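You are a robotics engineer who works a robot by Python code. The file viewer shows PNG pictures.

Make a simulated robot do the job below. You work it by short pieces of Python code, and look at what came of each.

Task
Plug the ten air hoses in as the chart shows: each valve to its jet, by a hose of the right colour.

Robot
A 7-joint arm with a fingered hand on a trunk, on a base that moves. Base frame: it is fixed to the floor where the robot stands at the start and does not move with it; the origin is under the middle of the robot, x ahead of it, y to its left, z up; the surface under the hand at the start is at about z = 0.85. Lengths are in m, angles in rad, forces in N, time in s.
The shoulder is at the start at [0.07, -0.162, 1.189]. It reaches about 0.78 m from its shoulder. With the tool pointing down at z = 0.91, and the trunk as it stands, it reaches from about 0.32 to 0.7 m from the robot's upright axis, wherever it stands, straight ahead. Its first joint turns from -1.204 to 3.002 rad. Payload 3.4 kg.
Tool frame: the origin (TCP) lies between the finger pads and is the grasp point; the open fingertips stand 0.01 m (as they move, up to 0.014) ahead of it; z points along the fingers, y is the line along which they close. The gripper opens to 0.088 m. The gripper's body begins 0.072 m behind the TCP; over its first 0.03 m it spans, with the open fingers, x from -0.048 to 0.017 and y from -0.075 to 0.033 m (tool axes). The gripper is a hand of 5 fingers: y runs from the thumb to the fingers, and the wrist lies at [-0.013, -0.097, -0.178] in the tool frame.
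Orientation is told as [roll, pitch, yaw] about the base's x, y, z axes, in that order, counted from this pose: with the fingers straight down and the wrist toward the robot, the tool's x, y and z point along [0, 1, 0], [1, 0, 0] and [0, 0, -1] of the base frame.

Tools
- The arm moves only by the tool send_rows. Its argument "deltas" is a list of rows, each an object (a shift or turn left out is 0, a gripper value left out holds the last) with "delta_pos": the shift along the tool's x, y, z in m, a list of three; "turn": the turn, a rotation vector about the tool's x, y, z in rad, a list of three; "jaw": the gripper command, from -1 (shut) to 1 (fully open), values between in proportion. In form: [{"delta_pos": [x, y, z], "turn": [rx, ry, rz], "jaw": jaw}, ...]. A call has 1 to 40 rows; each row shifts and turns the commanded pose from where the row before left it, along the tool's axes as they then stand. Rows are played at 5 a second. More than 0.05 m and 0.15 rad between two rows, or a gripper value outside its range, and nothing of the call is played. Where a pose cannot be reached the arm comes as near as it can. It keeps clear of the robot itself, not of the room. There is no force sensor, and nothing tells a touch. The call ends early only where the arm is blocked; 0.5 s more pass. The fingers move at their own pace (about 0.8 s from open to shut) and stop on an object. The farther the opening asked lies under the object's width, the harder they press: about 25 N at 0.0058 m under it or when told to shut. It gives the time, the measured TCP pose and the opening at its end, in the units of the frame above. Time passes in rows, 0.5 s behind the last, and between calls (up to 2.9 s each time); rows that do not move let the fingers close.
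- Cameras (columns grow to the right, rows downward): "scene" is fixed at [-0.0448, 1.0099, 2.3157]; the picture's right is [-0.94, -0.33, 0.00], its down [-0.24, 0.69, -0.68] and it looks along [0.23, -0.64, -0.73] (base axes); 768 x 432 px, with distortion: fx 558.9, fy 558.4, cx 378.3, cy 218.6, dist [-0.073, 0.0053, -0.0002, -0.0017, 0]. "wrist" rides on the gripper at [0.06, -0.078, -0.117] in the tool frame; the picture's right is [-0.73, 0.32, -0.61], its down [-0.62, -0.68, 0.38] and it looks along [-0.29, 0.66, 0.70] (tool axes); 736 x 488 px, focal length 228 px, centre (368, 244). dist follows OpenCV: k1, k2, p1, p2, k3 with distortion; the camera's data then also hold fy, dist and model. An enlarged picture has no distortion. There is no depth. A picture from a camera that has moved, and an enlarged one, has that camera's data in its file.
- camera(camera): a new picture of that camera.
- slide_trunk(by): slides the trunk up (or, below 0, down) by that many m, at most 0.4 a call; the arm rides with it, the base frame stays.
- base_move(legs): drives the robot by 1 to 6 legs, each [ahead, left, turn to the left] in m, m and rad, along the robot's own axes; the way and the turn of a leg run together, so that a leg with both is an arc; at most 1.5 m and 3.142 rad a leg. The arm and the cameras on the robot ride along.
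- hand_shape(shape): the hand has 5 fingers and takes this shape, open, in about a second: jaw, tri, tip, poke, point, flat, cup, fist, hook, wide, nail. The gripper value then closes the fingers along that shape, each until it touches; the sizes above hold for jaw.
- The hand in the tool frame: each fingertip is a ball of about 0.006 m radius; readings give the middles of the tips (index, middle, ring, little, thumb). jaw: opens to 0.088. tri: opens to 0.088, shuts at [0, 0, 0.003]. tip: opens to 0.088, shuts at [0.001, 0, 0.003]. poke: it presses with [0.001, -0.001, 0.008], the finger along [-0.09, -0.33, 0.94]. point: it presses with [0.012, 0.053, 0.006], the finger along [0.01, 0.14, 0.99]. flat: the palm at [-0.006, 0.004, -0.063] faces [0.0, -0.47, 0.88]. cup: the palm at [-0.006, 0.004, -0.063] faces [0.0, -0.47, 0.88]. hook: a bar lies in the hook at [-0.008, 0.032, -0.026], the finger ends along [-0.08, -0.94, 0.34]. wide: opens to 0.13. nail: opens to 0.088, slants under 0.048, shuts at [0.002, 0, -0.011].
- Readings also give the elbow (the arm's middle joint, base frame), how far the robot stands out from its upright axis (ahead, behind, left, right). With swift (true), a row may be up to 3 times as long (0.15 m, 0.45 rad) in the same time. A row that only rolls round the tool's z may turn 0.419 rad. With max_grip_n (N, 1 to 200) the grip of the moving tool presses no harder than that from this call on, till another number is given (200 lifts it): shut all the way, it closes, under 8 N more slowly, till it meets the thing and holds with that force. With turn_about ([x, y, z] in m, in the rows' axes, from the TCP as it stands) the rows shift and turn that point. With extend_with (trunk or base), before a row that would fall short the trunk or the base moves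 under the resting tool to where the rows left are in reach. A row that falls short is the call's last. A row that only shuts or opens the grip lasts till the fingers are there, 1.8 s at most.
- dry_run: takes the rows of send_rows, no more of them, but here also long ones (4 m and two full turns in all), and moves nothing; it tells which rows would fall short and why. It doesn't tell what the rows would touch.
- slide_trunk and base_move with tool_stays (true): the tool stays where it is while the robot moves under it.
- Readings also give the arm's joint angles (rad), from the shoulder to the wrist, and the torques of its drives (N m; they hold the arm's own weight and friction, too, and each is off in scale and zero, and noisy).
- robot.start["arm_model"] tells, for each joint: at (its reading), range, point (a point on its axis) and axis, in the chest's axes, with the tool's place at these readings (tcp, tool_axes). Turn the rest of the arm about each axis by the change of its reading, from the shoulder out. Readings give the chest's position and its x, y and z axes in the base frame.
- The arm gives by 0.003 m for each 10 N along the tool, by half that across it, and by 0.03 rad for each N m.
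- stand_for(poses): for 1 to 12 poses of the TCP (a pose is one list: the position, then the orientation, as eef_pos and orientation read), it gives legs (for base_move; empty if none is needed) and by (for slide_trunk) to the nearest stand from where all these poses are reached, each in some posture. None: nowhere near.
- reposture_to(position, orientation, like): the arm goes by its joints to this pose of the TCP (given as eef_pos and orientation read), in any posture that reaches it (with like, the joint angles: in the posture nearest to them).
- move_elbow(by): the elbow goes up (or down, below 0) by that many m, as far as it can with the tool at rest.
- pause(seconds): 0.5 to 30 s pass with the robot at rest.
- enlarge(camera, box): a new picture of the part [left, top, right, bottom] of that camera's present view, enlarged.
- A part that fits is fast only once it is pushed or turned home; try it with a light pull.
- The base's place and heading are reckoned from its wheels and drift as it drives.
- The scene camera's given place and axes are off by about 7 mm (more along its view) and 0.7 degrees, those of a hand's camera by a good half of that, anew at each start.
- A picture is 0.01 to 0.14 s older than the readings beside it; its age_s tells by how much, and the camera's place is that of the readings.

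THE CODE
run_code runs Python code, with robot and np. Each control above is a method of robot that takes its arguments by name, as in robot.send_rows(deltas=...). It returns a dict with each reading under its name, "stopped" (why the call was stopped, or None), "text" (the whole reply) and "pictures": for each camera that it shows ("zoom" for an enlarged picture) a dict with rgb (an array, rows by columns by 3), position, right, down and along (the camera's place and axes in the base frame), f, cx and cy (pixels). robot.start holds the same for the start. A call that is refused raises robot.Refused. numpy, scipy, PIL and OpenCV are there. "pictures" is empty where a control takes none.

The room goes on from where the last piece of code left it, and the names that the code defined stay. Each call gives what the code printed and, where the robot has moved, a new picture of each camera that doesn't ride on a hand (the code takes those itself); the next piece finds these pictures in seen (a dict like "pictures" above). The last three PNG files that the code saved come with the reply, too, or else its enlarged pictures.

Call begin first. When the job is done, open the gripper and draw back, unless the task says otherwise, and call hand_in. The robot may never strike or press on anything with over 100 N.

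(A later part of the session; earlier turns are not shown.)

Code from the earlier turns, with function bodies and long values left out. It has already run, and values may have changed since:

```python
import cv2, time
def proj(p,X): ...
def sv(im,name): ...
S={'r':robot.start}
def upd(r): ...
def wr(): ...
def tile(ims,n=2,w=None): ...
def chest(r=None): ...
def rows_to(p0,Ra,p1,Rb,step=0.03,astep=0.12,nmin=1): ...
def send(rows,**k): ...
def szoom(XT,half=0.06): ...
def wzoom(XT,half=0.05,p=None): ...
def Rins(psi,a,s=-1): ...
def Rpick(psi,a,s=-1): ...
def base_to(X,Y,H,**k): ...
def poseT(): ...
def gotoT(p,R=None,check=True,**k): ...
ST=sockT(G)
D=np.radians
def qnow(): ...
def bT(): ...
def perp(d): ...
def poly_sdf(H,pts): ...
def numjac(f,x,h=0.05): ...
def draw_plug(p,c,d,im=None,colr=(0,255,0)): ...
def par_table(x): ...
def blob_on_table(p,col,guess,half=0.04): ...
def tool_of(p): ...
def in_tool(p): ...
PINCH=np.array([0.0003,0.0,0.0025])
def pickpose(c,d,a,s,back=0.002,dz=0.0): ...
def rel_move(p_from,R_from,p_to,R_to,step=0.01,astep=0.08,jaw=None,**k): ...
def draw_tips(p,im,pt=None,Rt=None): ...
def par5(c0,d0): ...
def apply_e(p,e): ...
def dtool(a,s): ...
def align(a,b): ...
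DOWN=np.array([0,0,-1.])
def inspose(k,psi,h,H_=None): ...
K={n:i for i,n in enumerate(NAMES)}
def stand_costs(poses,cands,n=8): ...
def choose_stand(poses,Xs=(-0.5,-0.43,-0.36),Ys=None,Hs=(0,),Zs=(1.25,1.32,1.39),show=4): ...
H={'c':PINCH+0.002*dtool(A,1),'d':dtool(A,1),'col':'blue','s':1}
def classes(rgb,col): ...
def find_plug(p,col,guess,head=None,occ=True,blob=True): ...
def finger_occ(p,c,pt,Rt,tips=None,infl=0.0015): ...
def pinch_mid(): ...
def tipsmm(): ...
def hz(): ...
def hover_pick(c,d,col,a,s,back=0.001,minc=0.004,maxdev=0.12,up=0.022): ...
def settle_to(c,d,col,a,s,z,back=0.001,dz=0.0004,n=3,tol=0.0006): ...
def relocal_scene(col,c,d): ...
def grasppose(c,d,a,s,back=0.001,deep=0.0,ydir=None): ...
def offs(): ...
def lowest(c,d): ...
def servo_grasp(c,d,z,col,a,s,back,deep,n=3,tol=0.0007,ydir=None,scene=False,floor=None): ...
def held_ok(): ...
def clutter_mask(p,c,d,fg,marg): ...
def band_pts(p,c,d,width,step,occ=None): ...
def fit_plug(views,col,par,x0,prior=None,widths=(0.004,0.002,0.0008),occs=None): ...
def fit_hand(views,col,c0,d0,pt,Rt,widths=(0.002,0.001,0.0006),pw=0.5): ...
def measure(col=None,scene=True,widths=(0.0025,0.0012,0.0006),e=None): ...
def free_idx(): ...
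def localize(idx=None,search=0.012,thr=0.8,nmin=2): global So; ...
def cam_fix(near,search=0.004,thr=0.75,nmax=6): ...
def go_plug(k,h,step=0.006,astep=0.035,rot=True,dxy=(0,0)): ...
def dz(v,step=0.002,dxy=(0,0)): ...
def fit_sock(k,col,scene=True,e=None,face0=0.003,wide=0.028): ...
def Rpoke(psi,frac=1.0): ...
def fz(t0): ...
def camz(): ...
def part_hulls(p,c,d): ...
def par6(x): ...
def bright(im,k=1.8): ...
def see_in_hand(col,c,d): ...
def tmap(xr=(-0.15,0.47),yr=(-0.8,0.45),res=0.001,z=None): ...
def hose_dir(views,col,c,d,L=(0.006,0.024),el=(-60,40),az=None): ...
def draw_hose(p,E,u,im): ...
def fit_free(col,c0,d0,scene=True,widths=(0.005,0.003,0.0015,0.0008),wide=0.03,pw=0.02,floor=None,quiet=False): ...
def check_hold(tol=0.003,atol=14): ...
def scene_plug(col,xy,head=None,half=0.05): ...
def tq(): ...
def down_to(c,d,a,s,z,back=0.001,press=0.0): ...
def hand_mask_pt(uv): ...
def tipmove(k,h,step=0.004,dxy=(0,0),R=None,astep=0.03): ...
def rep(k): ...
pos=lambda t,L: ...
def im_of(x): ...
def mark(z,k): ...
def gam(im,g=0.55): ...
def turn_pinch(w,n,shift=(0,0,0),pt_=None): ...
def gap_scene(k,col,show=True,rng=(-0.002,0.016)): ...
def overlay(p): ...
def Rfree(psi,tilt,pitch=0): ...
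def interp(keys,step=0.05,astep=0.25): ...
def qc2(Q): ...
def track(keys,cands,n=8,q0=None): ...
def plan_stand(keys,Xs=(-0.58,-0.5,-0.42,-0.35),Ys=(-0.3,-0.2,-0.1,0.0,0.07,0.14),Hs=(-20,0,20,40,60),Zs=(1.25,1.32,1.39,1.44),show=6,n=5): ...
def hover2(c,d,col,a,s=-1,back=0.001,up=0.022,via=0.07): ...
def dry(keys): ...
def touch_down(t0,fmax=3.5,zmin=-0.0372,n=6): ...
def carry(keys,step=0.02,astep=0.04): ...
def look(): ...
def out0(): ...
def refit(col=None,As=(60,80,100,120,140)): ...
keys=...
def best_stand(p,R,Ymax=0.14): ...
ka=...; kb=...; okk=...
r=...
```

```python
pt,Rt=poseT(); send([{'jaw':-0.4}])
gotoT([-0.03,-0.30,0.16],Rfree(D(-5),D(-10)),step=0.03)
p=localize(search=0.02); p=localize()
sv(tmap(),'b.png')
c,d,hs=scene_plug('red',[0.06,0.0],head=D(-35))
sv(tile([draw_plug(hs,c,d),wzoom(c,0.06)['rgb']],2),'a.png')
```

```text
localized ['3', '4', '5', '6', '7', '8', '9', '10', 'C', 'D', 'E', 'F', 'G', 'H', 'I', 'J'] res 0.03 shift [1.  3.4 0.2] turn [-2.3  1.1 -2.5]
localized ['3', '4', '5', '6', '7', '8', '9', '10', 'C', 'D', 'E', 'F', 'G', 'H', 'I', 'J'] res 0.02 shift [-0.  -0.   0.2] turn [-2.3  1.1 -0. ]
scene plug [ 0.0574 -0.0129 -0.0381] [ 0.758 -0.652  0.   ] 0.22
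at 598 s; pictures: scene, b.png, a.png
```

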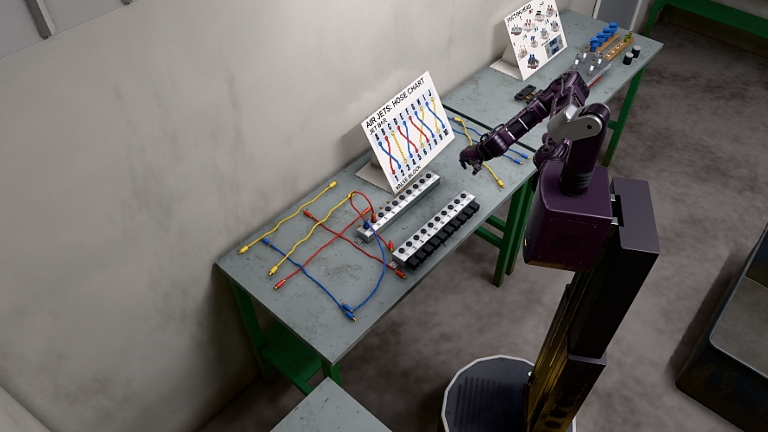

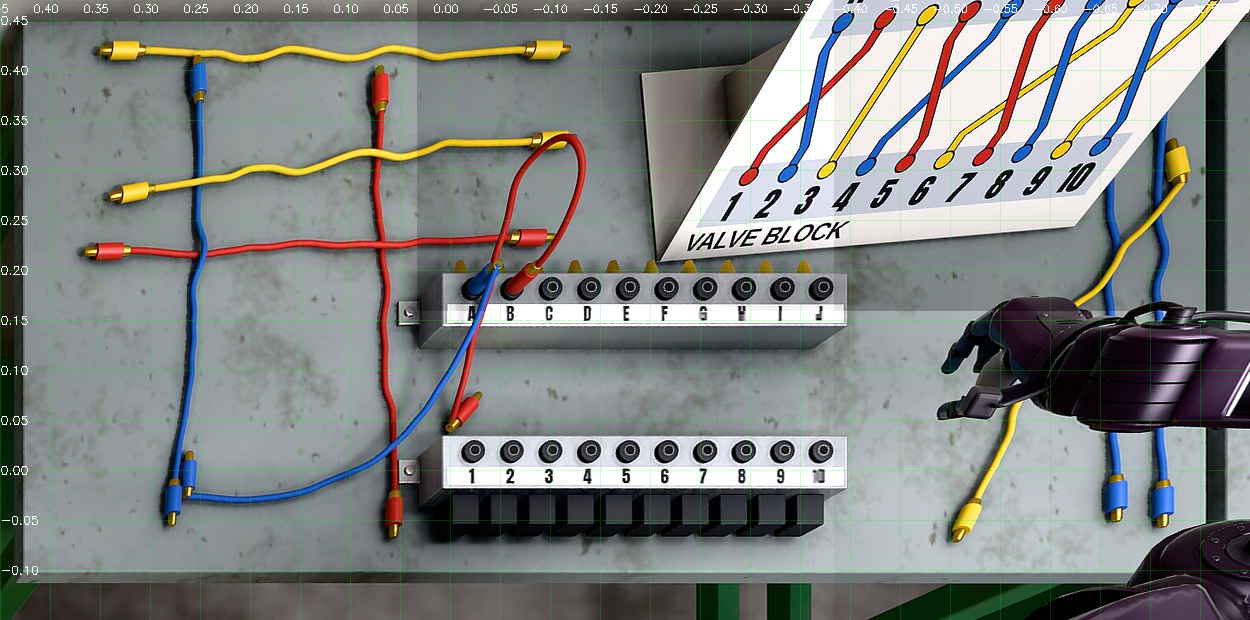

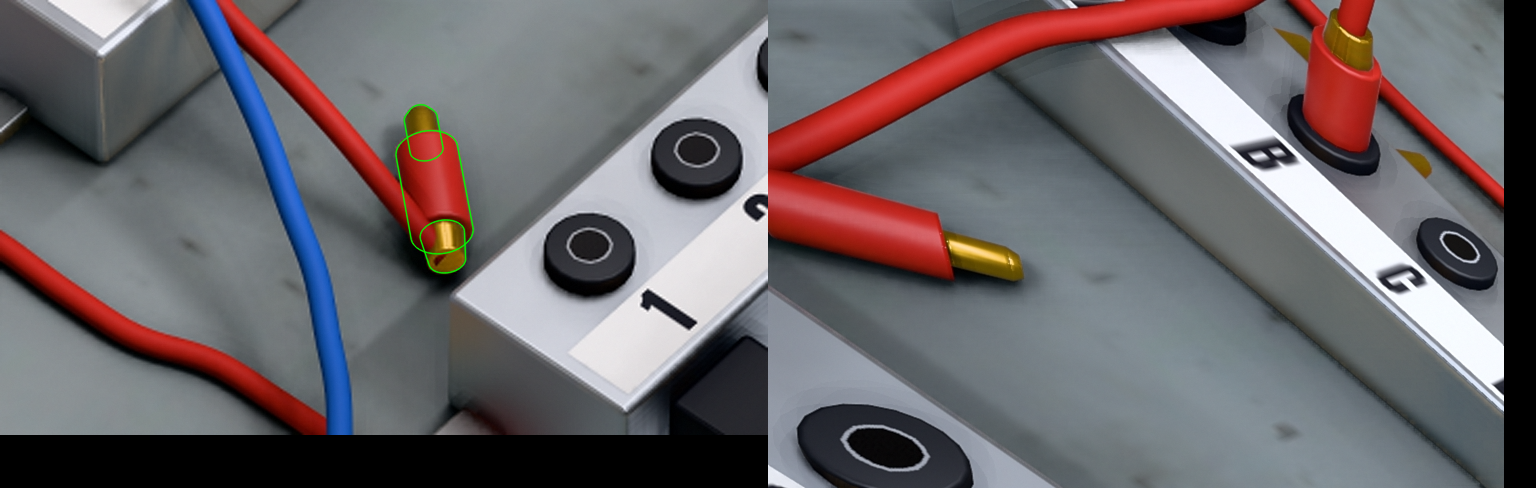

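```python
col='red'; a=D(78); cr,dr=c,d
cb,db,hsb=scene_plug('blue',[0.0,0.26],head=0.0)
keys=[pickpose(cr,dr,a,-1),([0.04,-0.02,0.06],Rfree(D(40),D(10))),(ST[0]+[0,0,0.012],Rins(D(20),D(48))),(ST[0]+[0,0,0.012],Rins(D(20),D(32))),([0.0,0.1,0.12],Rfree(D(50),0)),pickpose(cb,db,D(58),-1),([0.0,0.1,0.12],Rfree(D(50),0)),(ST[1]+[0,0,0.012],Rins(D(20),D(50)))]
st,qs=plan_stand(keys,Ys=(-0.1,0.0,0.07,0.14),Hs=(0,20,40,60),Zs=(1.25,1.32,1.39))
sv(draw_plug(hsb,cb,db),'a.png')
```

```text
scene plug [-0.0064  0.2624 -0.0381] [ 0.998 -0.06   0.   ] 0.23
here [0.98 1.16 0.75 2.59]
[-0.5  0. ] 40 1.39 score 0.54 worst 0.38 [ 0.29  1.01 -1.07  1.39  0.11 -0.39  0.95] [ 0.02  1.13 -1.    1.21  0.61  0.56  1.51]
[-0.5   0.07] 40 1.39 score 0.57 worst 0.39 [ 0.1   1.11 -0.92  1.36  0.03 -0.24  1.01] [-0.06  1.16 -1.02  1.04  0.57  0.79  1.59]
[-0.58  0.  ] 20 1.25 score 0.59 worst 0.36 [ 1.07  0.79 -1.5   1.31  0.93 -0.58  0.22] [ 0.6   0.99 -0.92  1.31  2.22 -0.57 -0.21]
[-0.58 -0.1 ] 40 1.25 score 0.66 worst 0.44 [ 0.99  1.04 -1.48  1.45  0.71 -0.63  0.63] [ 0.07  1.17 -0.47  1.53  2.12 -0.3   0.01]
[-0.5  -0.07] 30 1.32 score 0.75 worst 0.50 [ 0.71  0.86 -1.31  1.53  0.38 -0.69  0.73] [ 0.58  1.15 -1.41  1.56  0.87  0.2   1.31]
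[-0.5   0.14] 0 1.25 score 0.79 worst 0.48 [ 1.07  0.78 -1.55  1.48  1.03 -0.56 -0.04] [ 0.68  0.91 -0.97  1.27  2.23 -0.83 -0.37]
at 598 s; pictures: a.png
```

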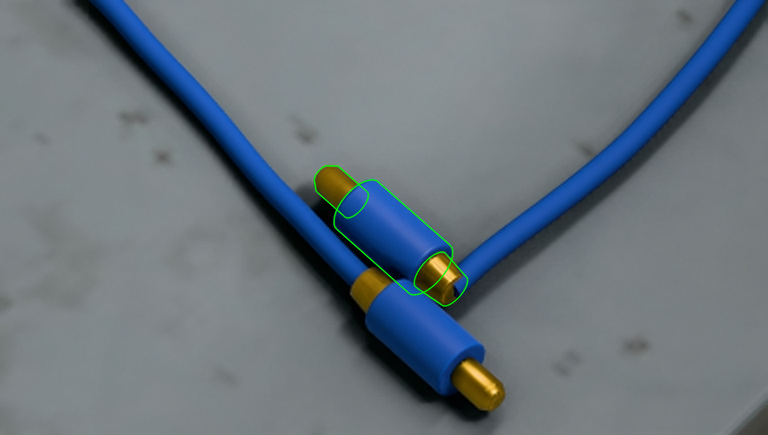

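```python
r=upd(robot.slide_trunk(by=-0.03))
send([{'jaw':-0.5}],max_grip_n=11)
gotoT([0.03,-0.10,0.12],Rfree(D(30),D(-10)),step=0.03)
p=localize()
c,d,z=hover2(cr,dr,col,a,back=-0.016,up=0.03)
sv(tile([draw_plug(z,c,d),szoom(c+[0,0,0.02],0.05)['rgb']],2),'a.png')
```

```text
localized ['1', '2', '3', '4', '5', '6', '7', 'C', 'I', 'J'] res 0.05 shift [-0.7  1.9 -0.7] turn [-1.6  0.4  0.9]
plug [ 0.0568 -0.0118 -0.0381] [ 0.758 -0.653  0.   ] 0.14 q [ 1.    0.9  -1.71  1.56  0.36 -0.62  0.98]
at 607 s; pictures: scene, a.png
```

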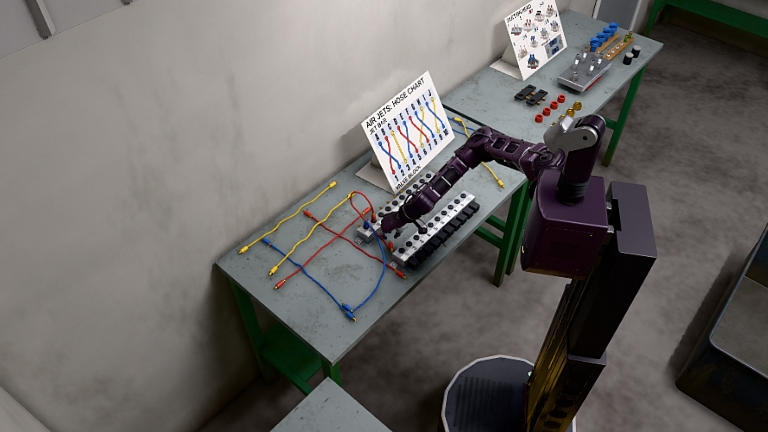

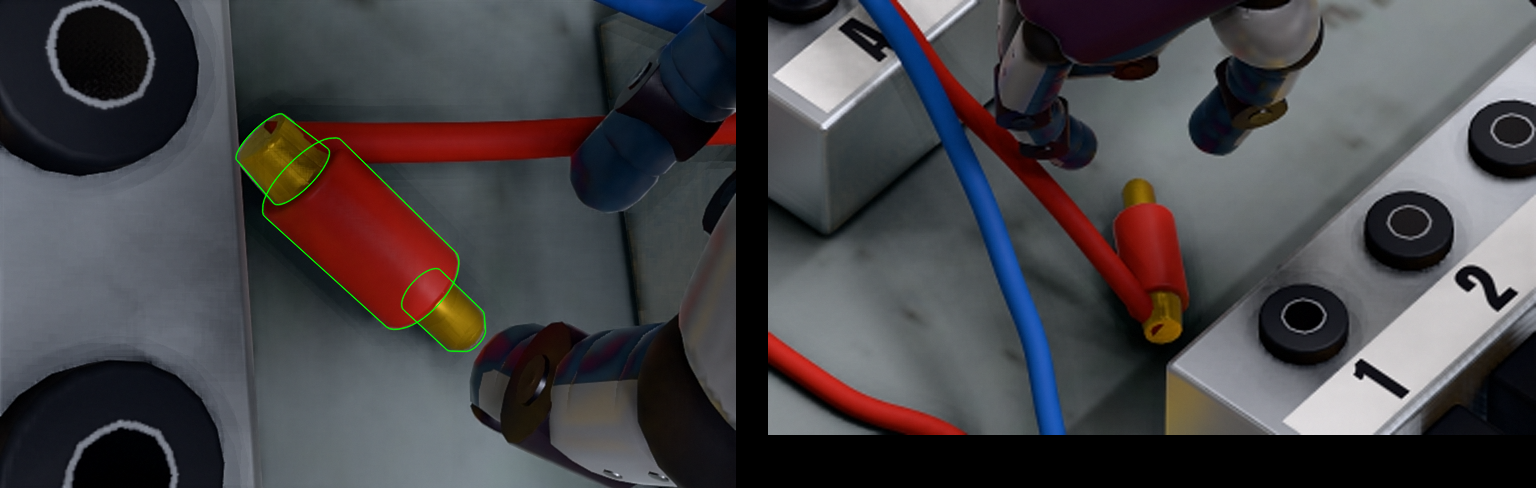

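```python
H['col']=col
t0=down_to(c,d,a,-1,z,back=-0.016); print(poseT()[0])
pt,Rt=poseT(); rel_move(pt,Rt,pt-0.014*d-[0,0,0.002],Rt,step=0.003)
z=wzoom(c,0.03); c2,d2,e=find_plug(z,col,c,np.arctan2(d[1],d[0]),blob=False); pt,Rt=tool_of(z)
print(c2.round(4),d2.round(3),e,'in tool',(Rt.T@(c2-pt)*1000).round(1),(Rt.T@d2).round(2),fz(t0))
sv(tile([draw_plug(z,c2,d2),szoom(c+[0,0,0.01],0.03)['rgb']],2),'a.png')
```

```text
[ 0.0697 -0.0208 -0.031 ]
[ 0.0628  0.0035 -0.0381] [ 0.959 -0.282  0.   ] 0.7339067157615952 in tool [ 8.6 16.2  3.6] [-0.89  0.42  0.2 ] -0.06807067998987501
at 612 s; pictures: scene, a.png
```

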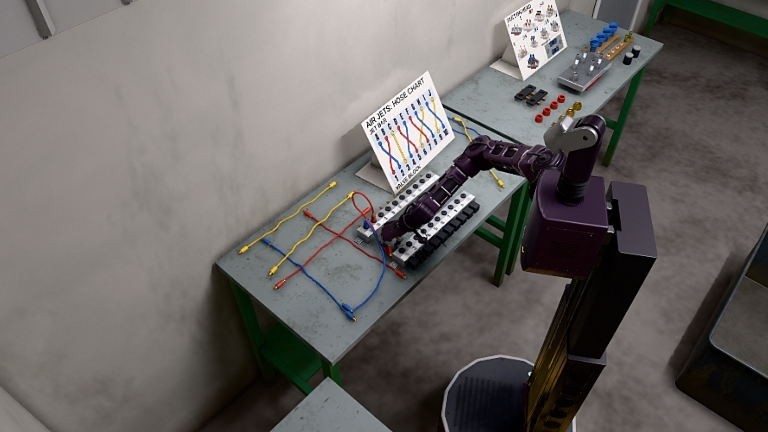

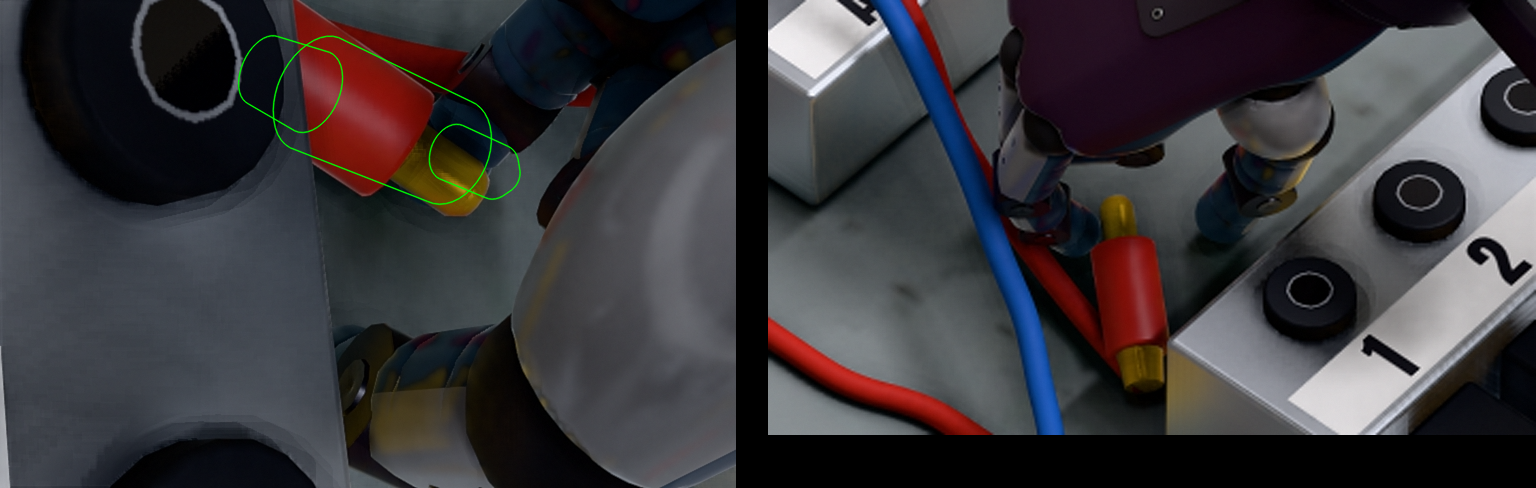

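```python
c,d,hs=scene_plug('red',[0.052,0.007],head=D(-42))
pt,Rt=poseT(); print('in tool',(Rt.T@(c-pt)*1000).round(1),(Rt.T@d).round(2))
tipc=c+0.0195*d; tgt=tipc-Rt@PINCH; tgt[2]=pt[2]; print((tgt-pt)*1000)
mv=(tgt-pt); mv=mv-0.5*(mv@Rt[:,1])*Rt[:,1]
rel_move(pt,Rt,pt+mv,Rt,step=0.003); t0=tq(); touch_down(t0,fmax=2.0,n=3)
send([{'jaw':-1},{}],max_grip_n=8); print(tipsmm())
sv(tile([draw_plug(hs,c,d),szoom(c+[0,0,0.01],0.03)['rgb']],2),'a.png')
```

```text
scene plug [ 0.0485  0.0064 -0.0381] [ 0.771 -0.636  0.   ] 0.43
in tool [21.1  8.  -0.4] [-0.98  0.03  0.22]
[4.5606 7.3477 0.    ]
 z -0.0344 fz 0.0
 z -0.0347 fz 4.3
[[1.1, 8.1, 3.9], [-6.9, -3.1, -40.4], [-0.4, -7.3, 3.5]]
at 620 s; pictures: scene, a.png
```

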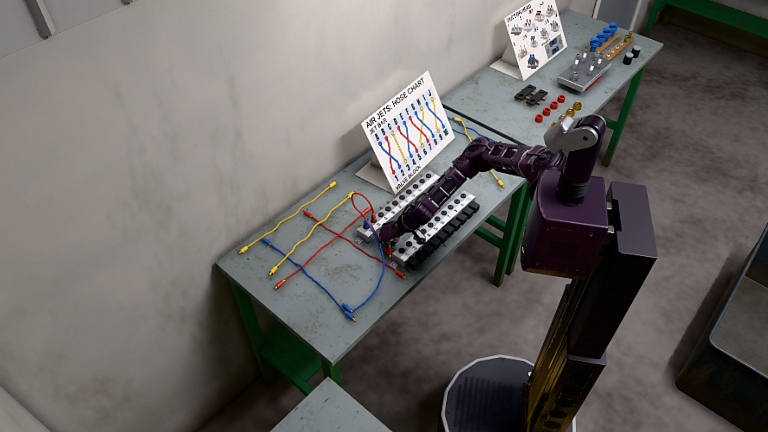

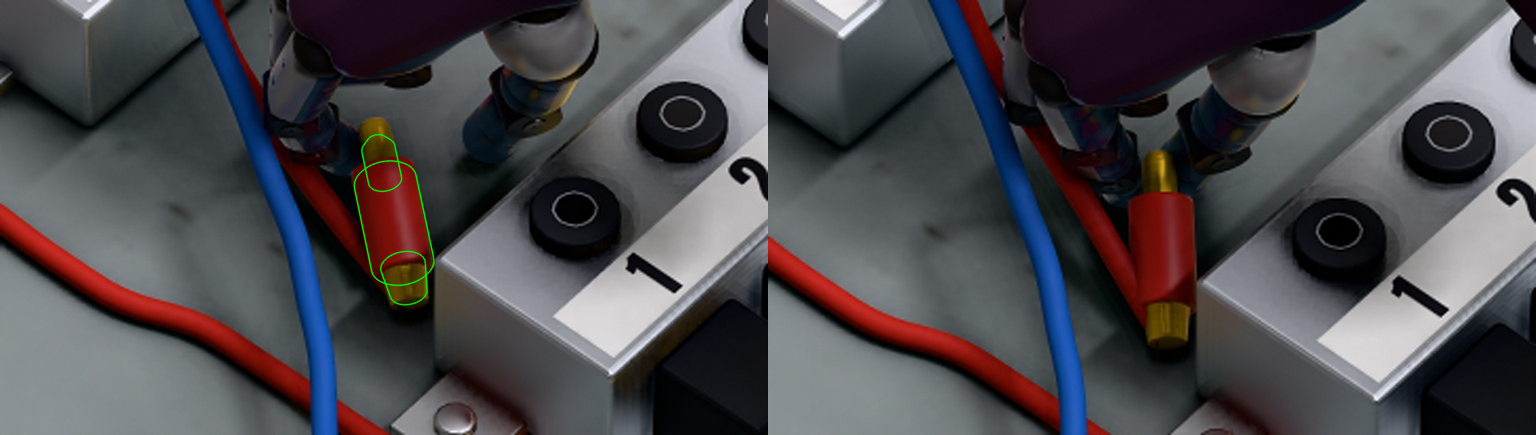

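```python
pt,Rt=poseT()
carry([(pt+[0.004,-0.006,0.004],None),([0.075,-0.05,-0.031],Rpick(D(25),a)),([0.072,-0.115,-0.032],Rpick(D(-3),a))],step=0.005,astep=0.04)
print(tipsmm()); i1=szoom([0.07,-0.08,-0.03],0.05)['rgb']
send([{'jaw':-0.5},{}]); pt,Rt=poseT(); carry([(pt+[0,-0.005,0.06],None)],step=0.01)
sv(tile([i1,szoom([0.07,-0.08,-0.03],0.05)['rgb'],wr()['rgb']],2),'a.png')
```

```text
[[3.2, 0.7, 3.5], [-6.5, -3.2, -44.0], [-3.8, -2.7, 2.6]]
at 630 s; pictures: scene, a.png
```

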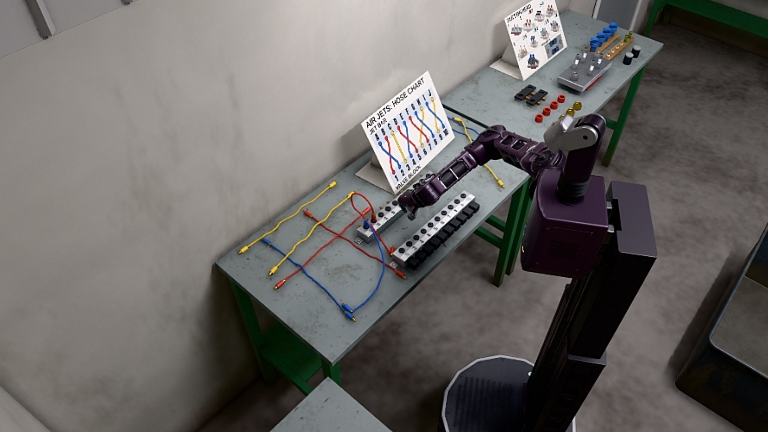

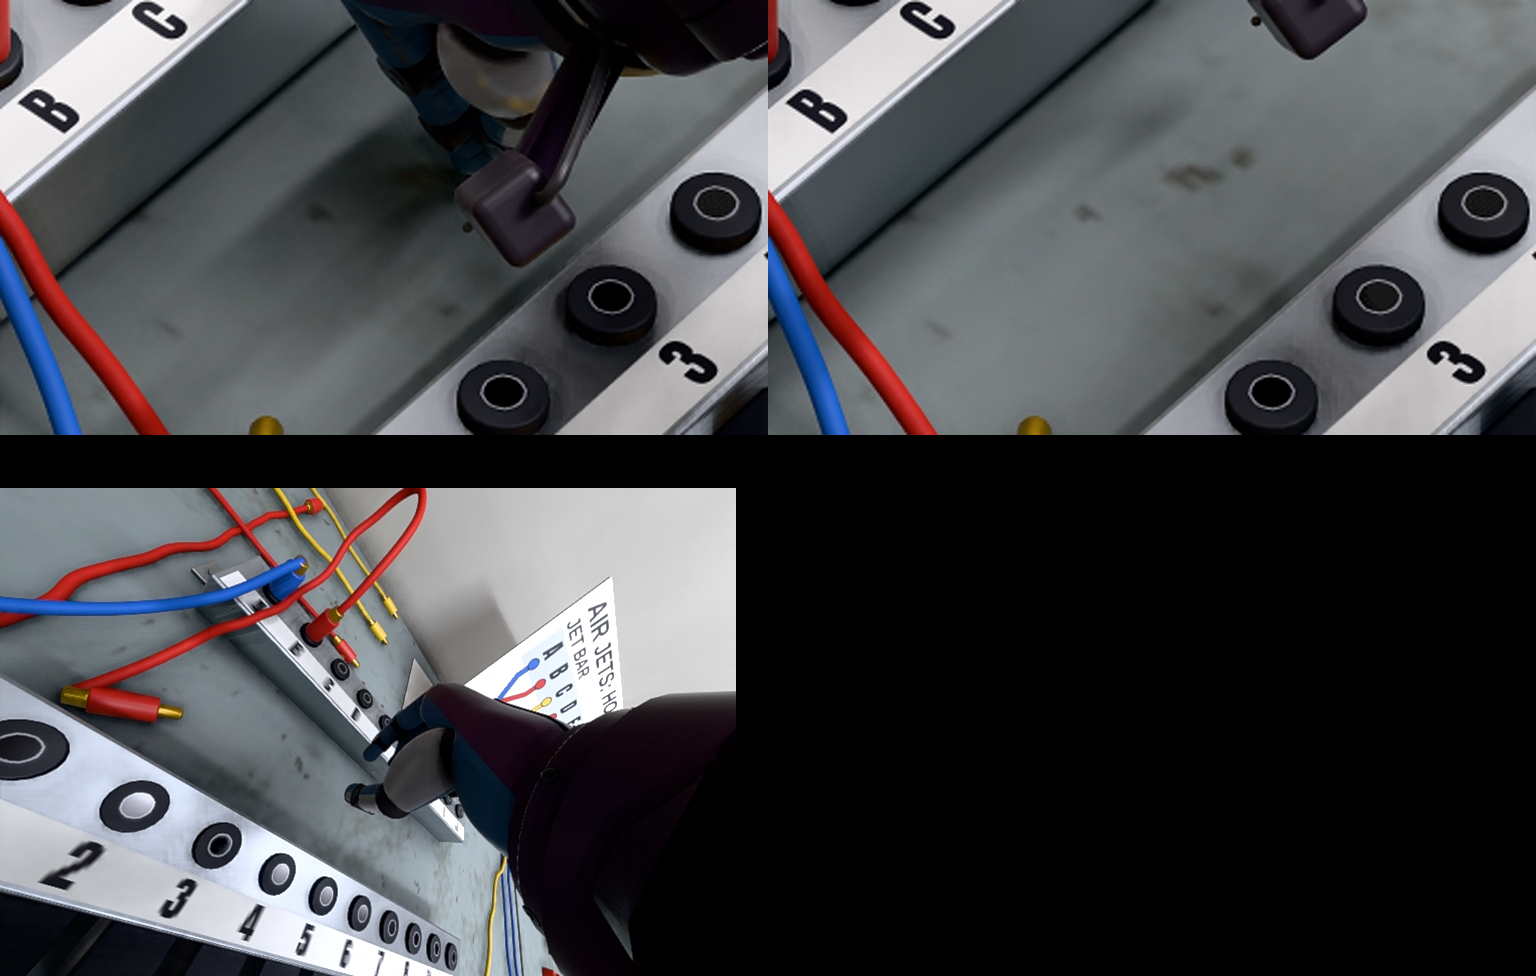

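```python
c,d,hs=scene_plug('red',[0.05,-0.005],head=D(-55))
c,d,z,ims=fit_free('red',c,d,scene=True,wide=0.035)
E,u,sc=hose_dir(S['vs'],'red',c,d,L=(0.012,0.04)); print(E,u,sc,np.degrees(np.arccos(u@d)))
sv(tile(ims,2),'a.png')
```

```text
scene plug [ 0.0416  0.0005 -0.0381] [ 0.505 -0.863  0.   ] 0.48
free plug [ 0.0408  0.0003 -0.0382] [ 0.541 -0.841  0.007] fit 0.39 low -0.2
[ 0.0295  0.0179 -0.0383] [ 0.8951 -0.2652  0.3584] 0.002690593936647483 44.793065044215375
at 630 s; pictures: a.png
```

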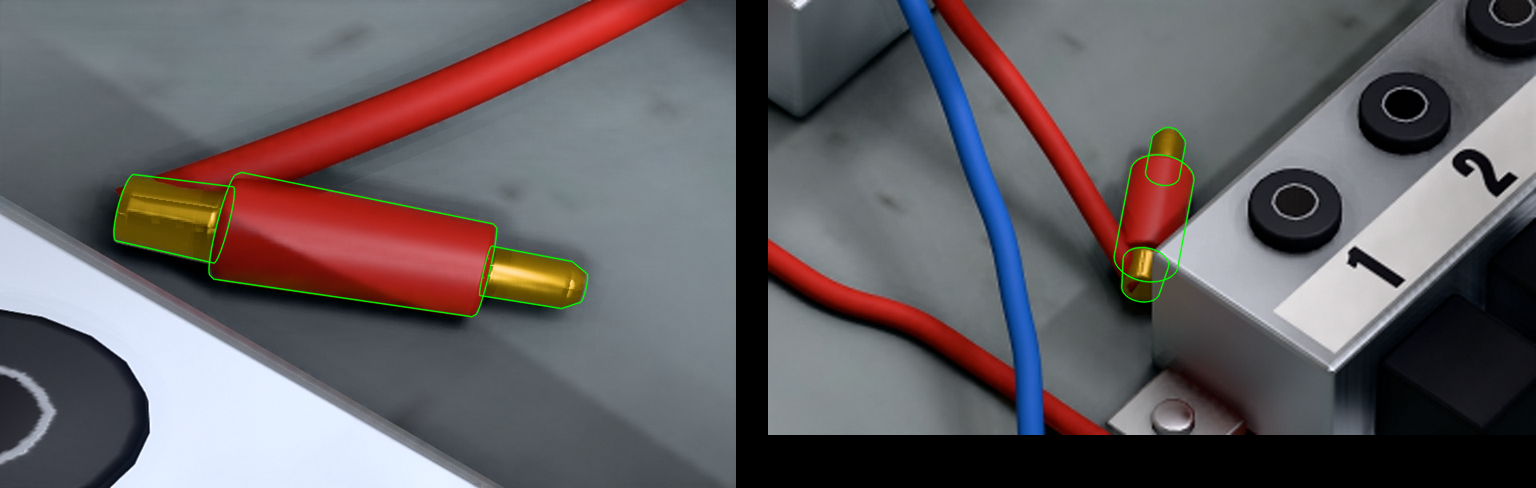

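```python
def hose_pt(col,P,u,half=0.03,scene=True):
    "refine a point of a hose and its direction from both cameras"
    vs=[wzoom(P,half)]+([szoom(P,0.04)] if scene else []); DT=[]
    for p in vs:
        b,_=classes(p['rgb'],col); m=cv2.morphologyEx((b>0.5).astype(np.uint8),cv2.MORPH_CLOSE,np.ones((3,3),np.uint8)); px=p['f']/((P-p['position'])@p['along'])
        DT.append(((np.minimum(cv2.distanceTransform(m,cv2.DIST_L2,5)/px,0.0034))-0.3*cv2.distanceTransform(1-m,cv2.DIST_L2,5)/px).astype(np.float32))
    e1,e2=perp(u); ts=np.linspace(-0.012,0.012,9)
    def get(x): 
        uu=u+e1*x[2]*0.05+e2*x[3]*0.05; return P+(e1*x[0]+e2*x[1])*1e-3,uu/np.linalg.norm(uu)
    def f(x):
        P_,u_=get(x); s_=0
        for p,dt in zip(vs,DT):
            uv=proj(p,P_+ts[:,None]*u_).astype(np.float32); s_+=cv2.remap(dt,uv[None,:,0],uv[None,:,1],cv2.INTER_LINEAR,borderMode=cv2.BORDER_REPLICATE).mean()
        return -s_*1000+0.002*(x**2).sum()
    from scipy.optimize import minimize
    r=minimize(f,np.zeros(4),method='Nelder-Mead',options=dict(initial_simplex=np.r_[np.zeros((1,4)),2*np.eye(4)],xatol=0.05,fatol=0.002,maxiter=400)); P_,u_=get(r.x); ims=[]
    for p in vs:
        im=p['rgb'].copy(); uv=proj(p,P_+ts[:,None]*u_)
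        for q_ in uv: cv2.circle(im,tuple(q_.round().astype(int).tolist()),2,(0,255,0),-1)
        ims.append(im)
    print('hose',P_.round(4),u_.round(3),'score %.2f'%(-r.fun/len(vs))); return P_,u_,vs[0],ims
Ph=E+0.048*u; Rh=Rpick(np.arctan2(u[1],u[0])+np.pi/2,D(75))
send([{'jaw':-0.62}])
gotoT(Ph+[0,-0.004,0.035],Rh,step=0.02)
Ph,u,z,ims=hose_pt('red',Ph,u)
sv(tile(ims,2),'a.png')
```

```text
hose [ 0.0728  0.0056 -0.0217] [ 0.909 -0.177  0.378] score 2.95
at 634 s; pictures: scene, a.png
```

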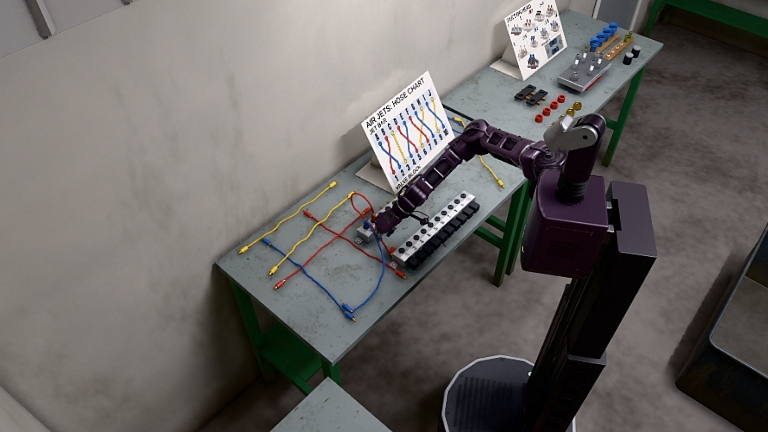

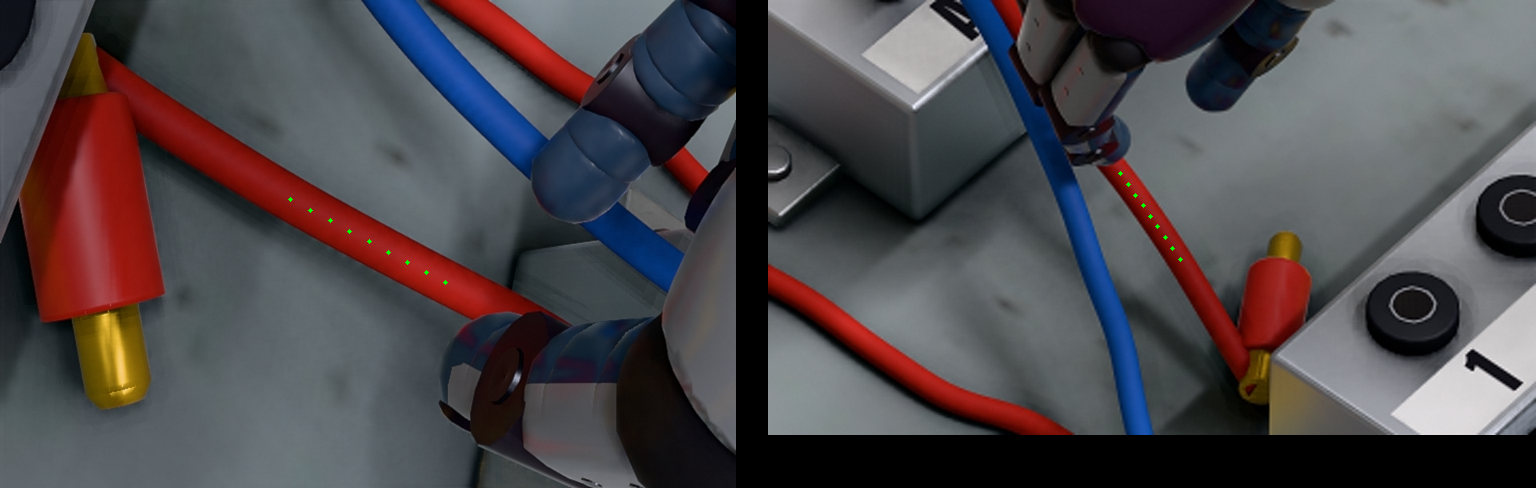

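```python
pt,Rt=tool_of(z); Pg=Ph-0.006*u
pg=Pg-Rt@np.array([0.0003,0,0.003])
send(rows_to(pt,Rt,np.r_[pg[:2],pt[2]-0.005],Rt,0.008)+rows_to(np.r_[pg[:2],pt[2]-0.005],Rt,pg,Rt,0.006))
send([{'jaw':-1},{}],max_grip_n=8); print(tipsmm()); i0=hz()['rgb']
pt,Rt=poseT(); carry([(pt+[0.008,-0.012,0.02],None),(pt+[0.005,-0.06,0.06],None)],step=0.006); print(tipsmm())
i1=szoom(poseT()[0]+[-0.02,0,-0.02],0.05)['rgb']
r=upd(robot.pause(seconds=5)); print(tipsmm())
sv(tile([i0,i1,wzoom(poseT()[0]+[-0.02,0,-0.02],0.06)['rgb'],szoom(poseT()[0]+[-0.02,0,-0.02],0.05)['rgb']],2),'a.png')
```

```text
[[1.5, 6.2, 3.8], [-7.4, -2.9, -39.3], [-0.4, -8.9, 4.2]]
[[0.1, 4.5, 4.4], [-6.9, -1.4, -49.4], [0.0, -7.4, 3.6]]
[[0.1, 4.5, 4.4], [-6.9, -1.4, -49.4], [0.0, -7.4, 3.6]]
at 646 s; pictures: scene, a.png
```

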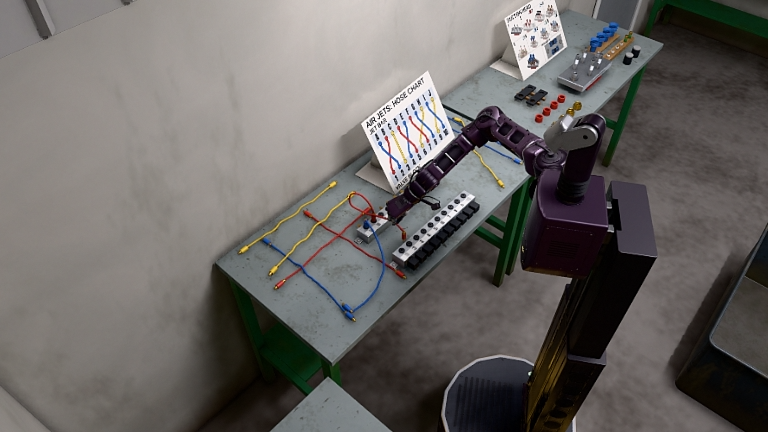

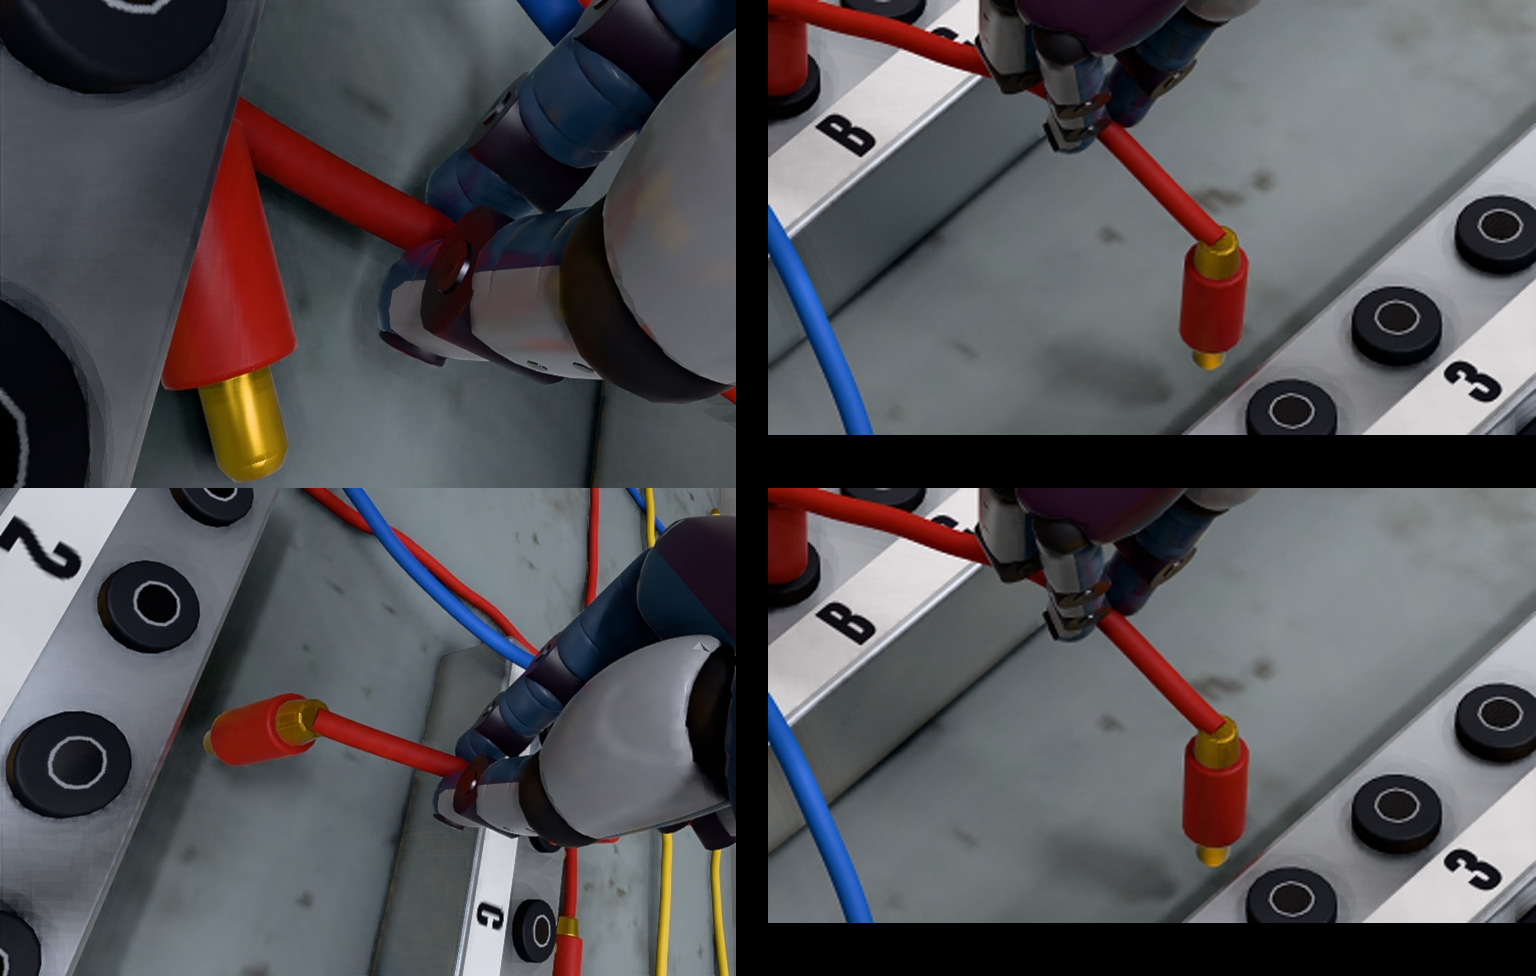

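```python
k=K['1']
pt,Rt=poseT()
c,d,z,ims=fit_free('red',pt+[-0.04,0.0,-0.037],DOWN,scene=True,widths=(0.012,0.008,0.005,0.003,0.0015,0.0008),wide=0.045,pw=0.005)
if S['fit']<0.45 and d[2]<-0.95:
    tip=c+0.025*d; print('tip',tip)
    pt,Rt=tool_of(z); mv=ST[k]+[0,0,0.008]-tip
    carry([(pt+[0,0,mv[2]+0.004],None),(pt+mv+[0,0,0.002],None)],step=0.008); r=upd(robot.pause(seconds=3))
    c,d,z,ims2=fit_free('red',c+mv,DOWN,scene=True,wide=0.035); print('tip',((c+0.025*d-ST[k])*1000).round(1),tipsmm()); ims+=ims2
sv(tile(ims,2),'a.png')
```

```text
free plug [ 0.0363 -0.0537 -0.0029] [ 0.009  0.001 -1.   ] fit 0.18 low 17.4
tip [ 0.0365 -0.0537 -0.0279]
free plug [-0.0005 -0.0057  0.0353] [ 0.005 -0.004 -1.   ] fit 0.19 low 55.6
tip [-0.3 -5.8 10.3] [[1.1, 5.6, 4.5], [-6.9, -1.4, -49.4], [0.0, -7.4, 3.6]]
at 653 s; pictures: scene, a.png
```

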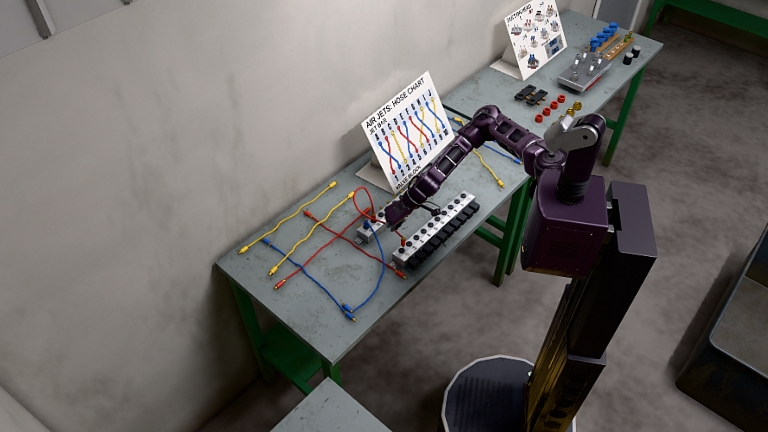

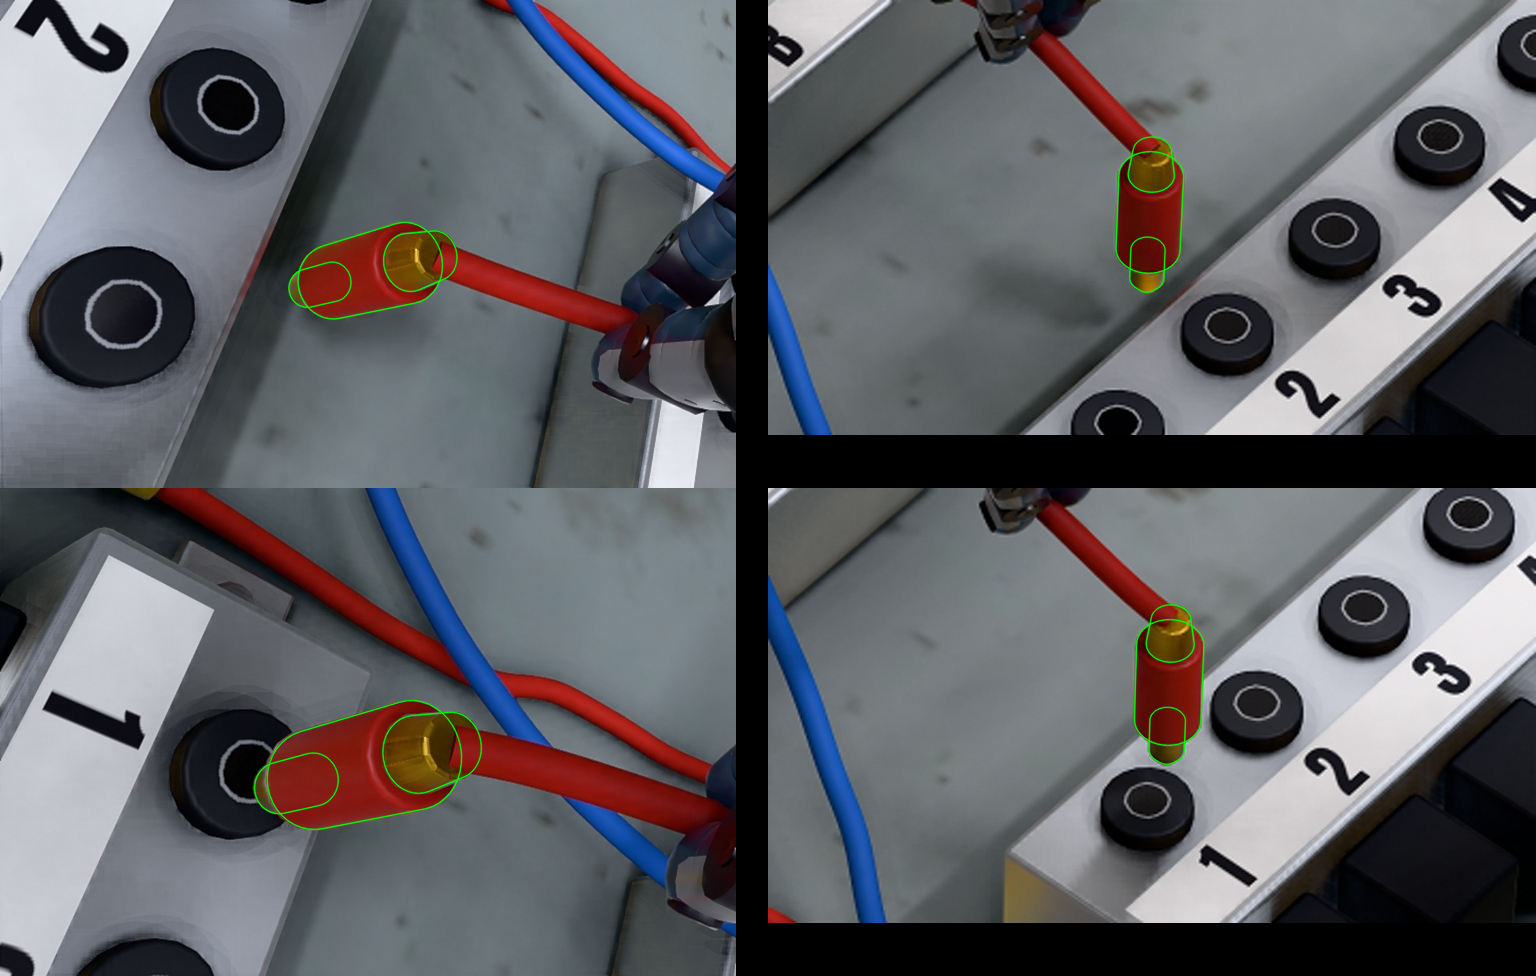

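```python
def dangle_servo(k,col,c,d,z,h=0.003,n=4,tol=0.0006):
    for i in range(n):
        tip=c+0.025*d; top=c-0.021*d; mv=ST[k]+[0,0,h]-np.r_[0.5*(tip+top)[:2],tip[2]]
        if i>0 and np.abs(mv[:2]).max()<tol and abs(mv[2])<0.002: break
        pt,Rt=tool_of(z); rel_move(pt,Rt,pt+mv,Rt,step=0.004); upd(robot.pause(seconds=1.5))
        c,d,z,ims=fit_free(col,c+mv,d,scene=True,wide=0.035,quiet=True); print('tip',((c+0.025*d-ST[k])*1000).round(1),d.round(3),'fit %.2f'%S['fit'])
    return c,d,z,ims
c,d,z,ims=dangle_servo(k,'red',c,d,z)
for i in range(4):
    dz(-0.003); c,d,z,im=fit_free('red',c-[0,0,0.002],d,scene=True,wide=0.035,quiet=True); print('tip',((c+0.025*d-ST[k])*1000).round(1),d.round(3),'fit %.2f'%S['fit'])
    if d[2]>-0.97: break
sv(tile(ims+im,2),'a.png')
```

```text
tip [-0.9  0.4  4.2] [ 0.004 -0.001 -1.   ] fit 0.18
tip [0.1 0.4 4.3] [ 0.004  0.001 -1.   ] fit 0.20
tip [ 0.6  0.1 -0.5] [ 0.001 -0.003 -1.   ] fit 0.23
tip [-3.3 -2.1 -0.7] [-0.076 -0.071 -0.995] fit 0.19
tip [-3.3 -2.3 -1.5] [-0.059 -0.055 -0.997] fit 0.28
tip [-3.2 -2.6 -1.7] [-0.046 -0.079 -0.996] fit 0.27
at 661 s; pictures: scene, a.png
```

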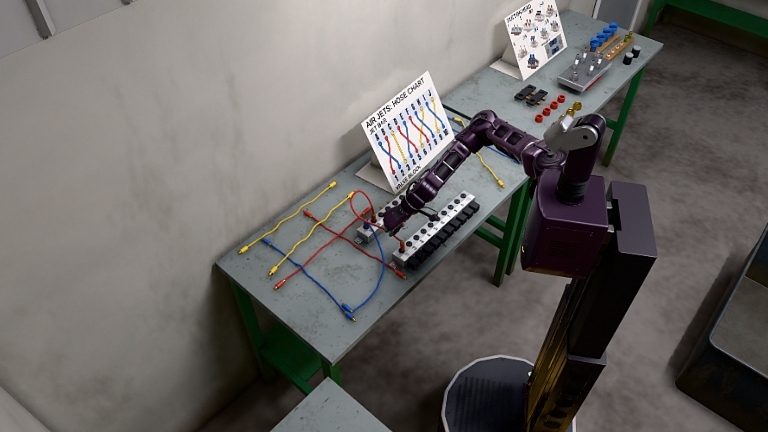

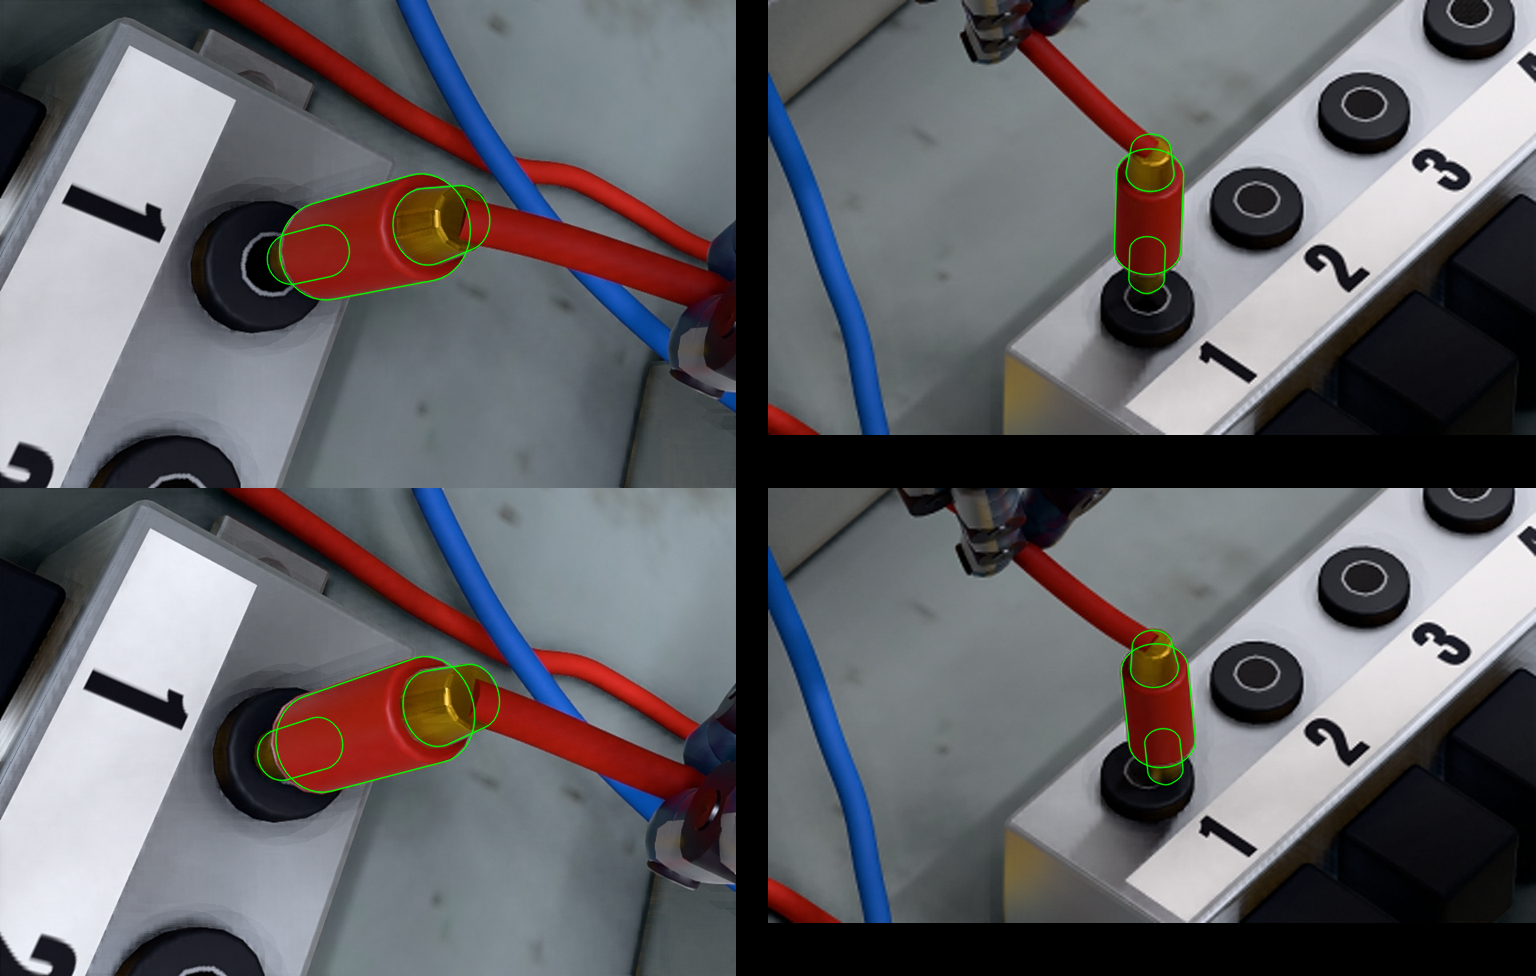

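```python
dz(0.012,step=0.003); upd(robot.pause(seconds=4))
c,d,z,ims=fit_free('red',ST[k]+[0,0,0.027],DOWN,scene=True,wide=0.035)
c,d,z,ims=dangle_servo(k,'red',c,d,z,h=0.0025)
ims=[]
for i in range(8):
    dz(-0.001); c,d,z,im=fit_free('red',c-[0,0,0.0005],d,scene=True,wide=0.035,quiet=True); print('tip',((c+0.025*d-ST[k])*1000).round(1),'top',((c-0.021*d-ST[k])*1000).round(1),'fit %.2f'%S['fit'])
    ims.append(gam(S['vs'][1]['rgb'][120:380,250:510]))
    if np.linalg.norm((c+0.025*d-ST[k])[:2])>0.0025: break
sv(tile([cv2.resize(i,None,fx=1.4,fy=1.4) for i in ims],4),'a.png')
```

```text
free plug [0.002  0.0001 0.0282] [ 0.002 -0.001 -1.   ] fit 0.23 low 48.5
tip [-0.7 -0.2  2. ] [ 0.014 -0.001 -1.   ] fit 0.20
tip [-0.5 -0.2  1.2] [ 0.006 -0.004 -1.   ] fit 0.19
tip [-0.   0.1  2.4] [ 0.008 -0.003 -1.   ] fit 0.21
tip [-0.5  0.8  1.6] top [-1.2  1.3 47.6] fit 0.20
tip [-0.9  1.3  1.9] top [-1.3  1.4 47.9] fit 0.24
tip [-0.   0.6  0.8] top [-0.5  0.7 46.8] fit 0.23
tip [-1.9  2.6  0.3] top [-1.9  2.2 46.3] fit 0.26
at 677 s; pictures: scene, a.png
```

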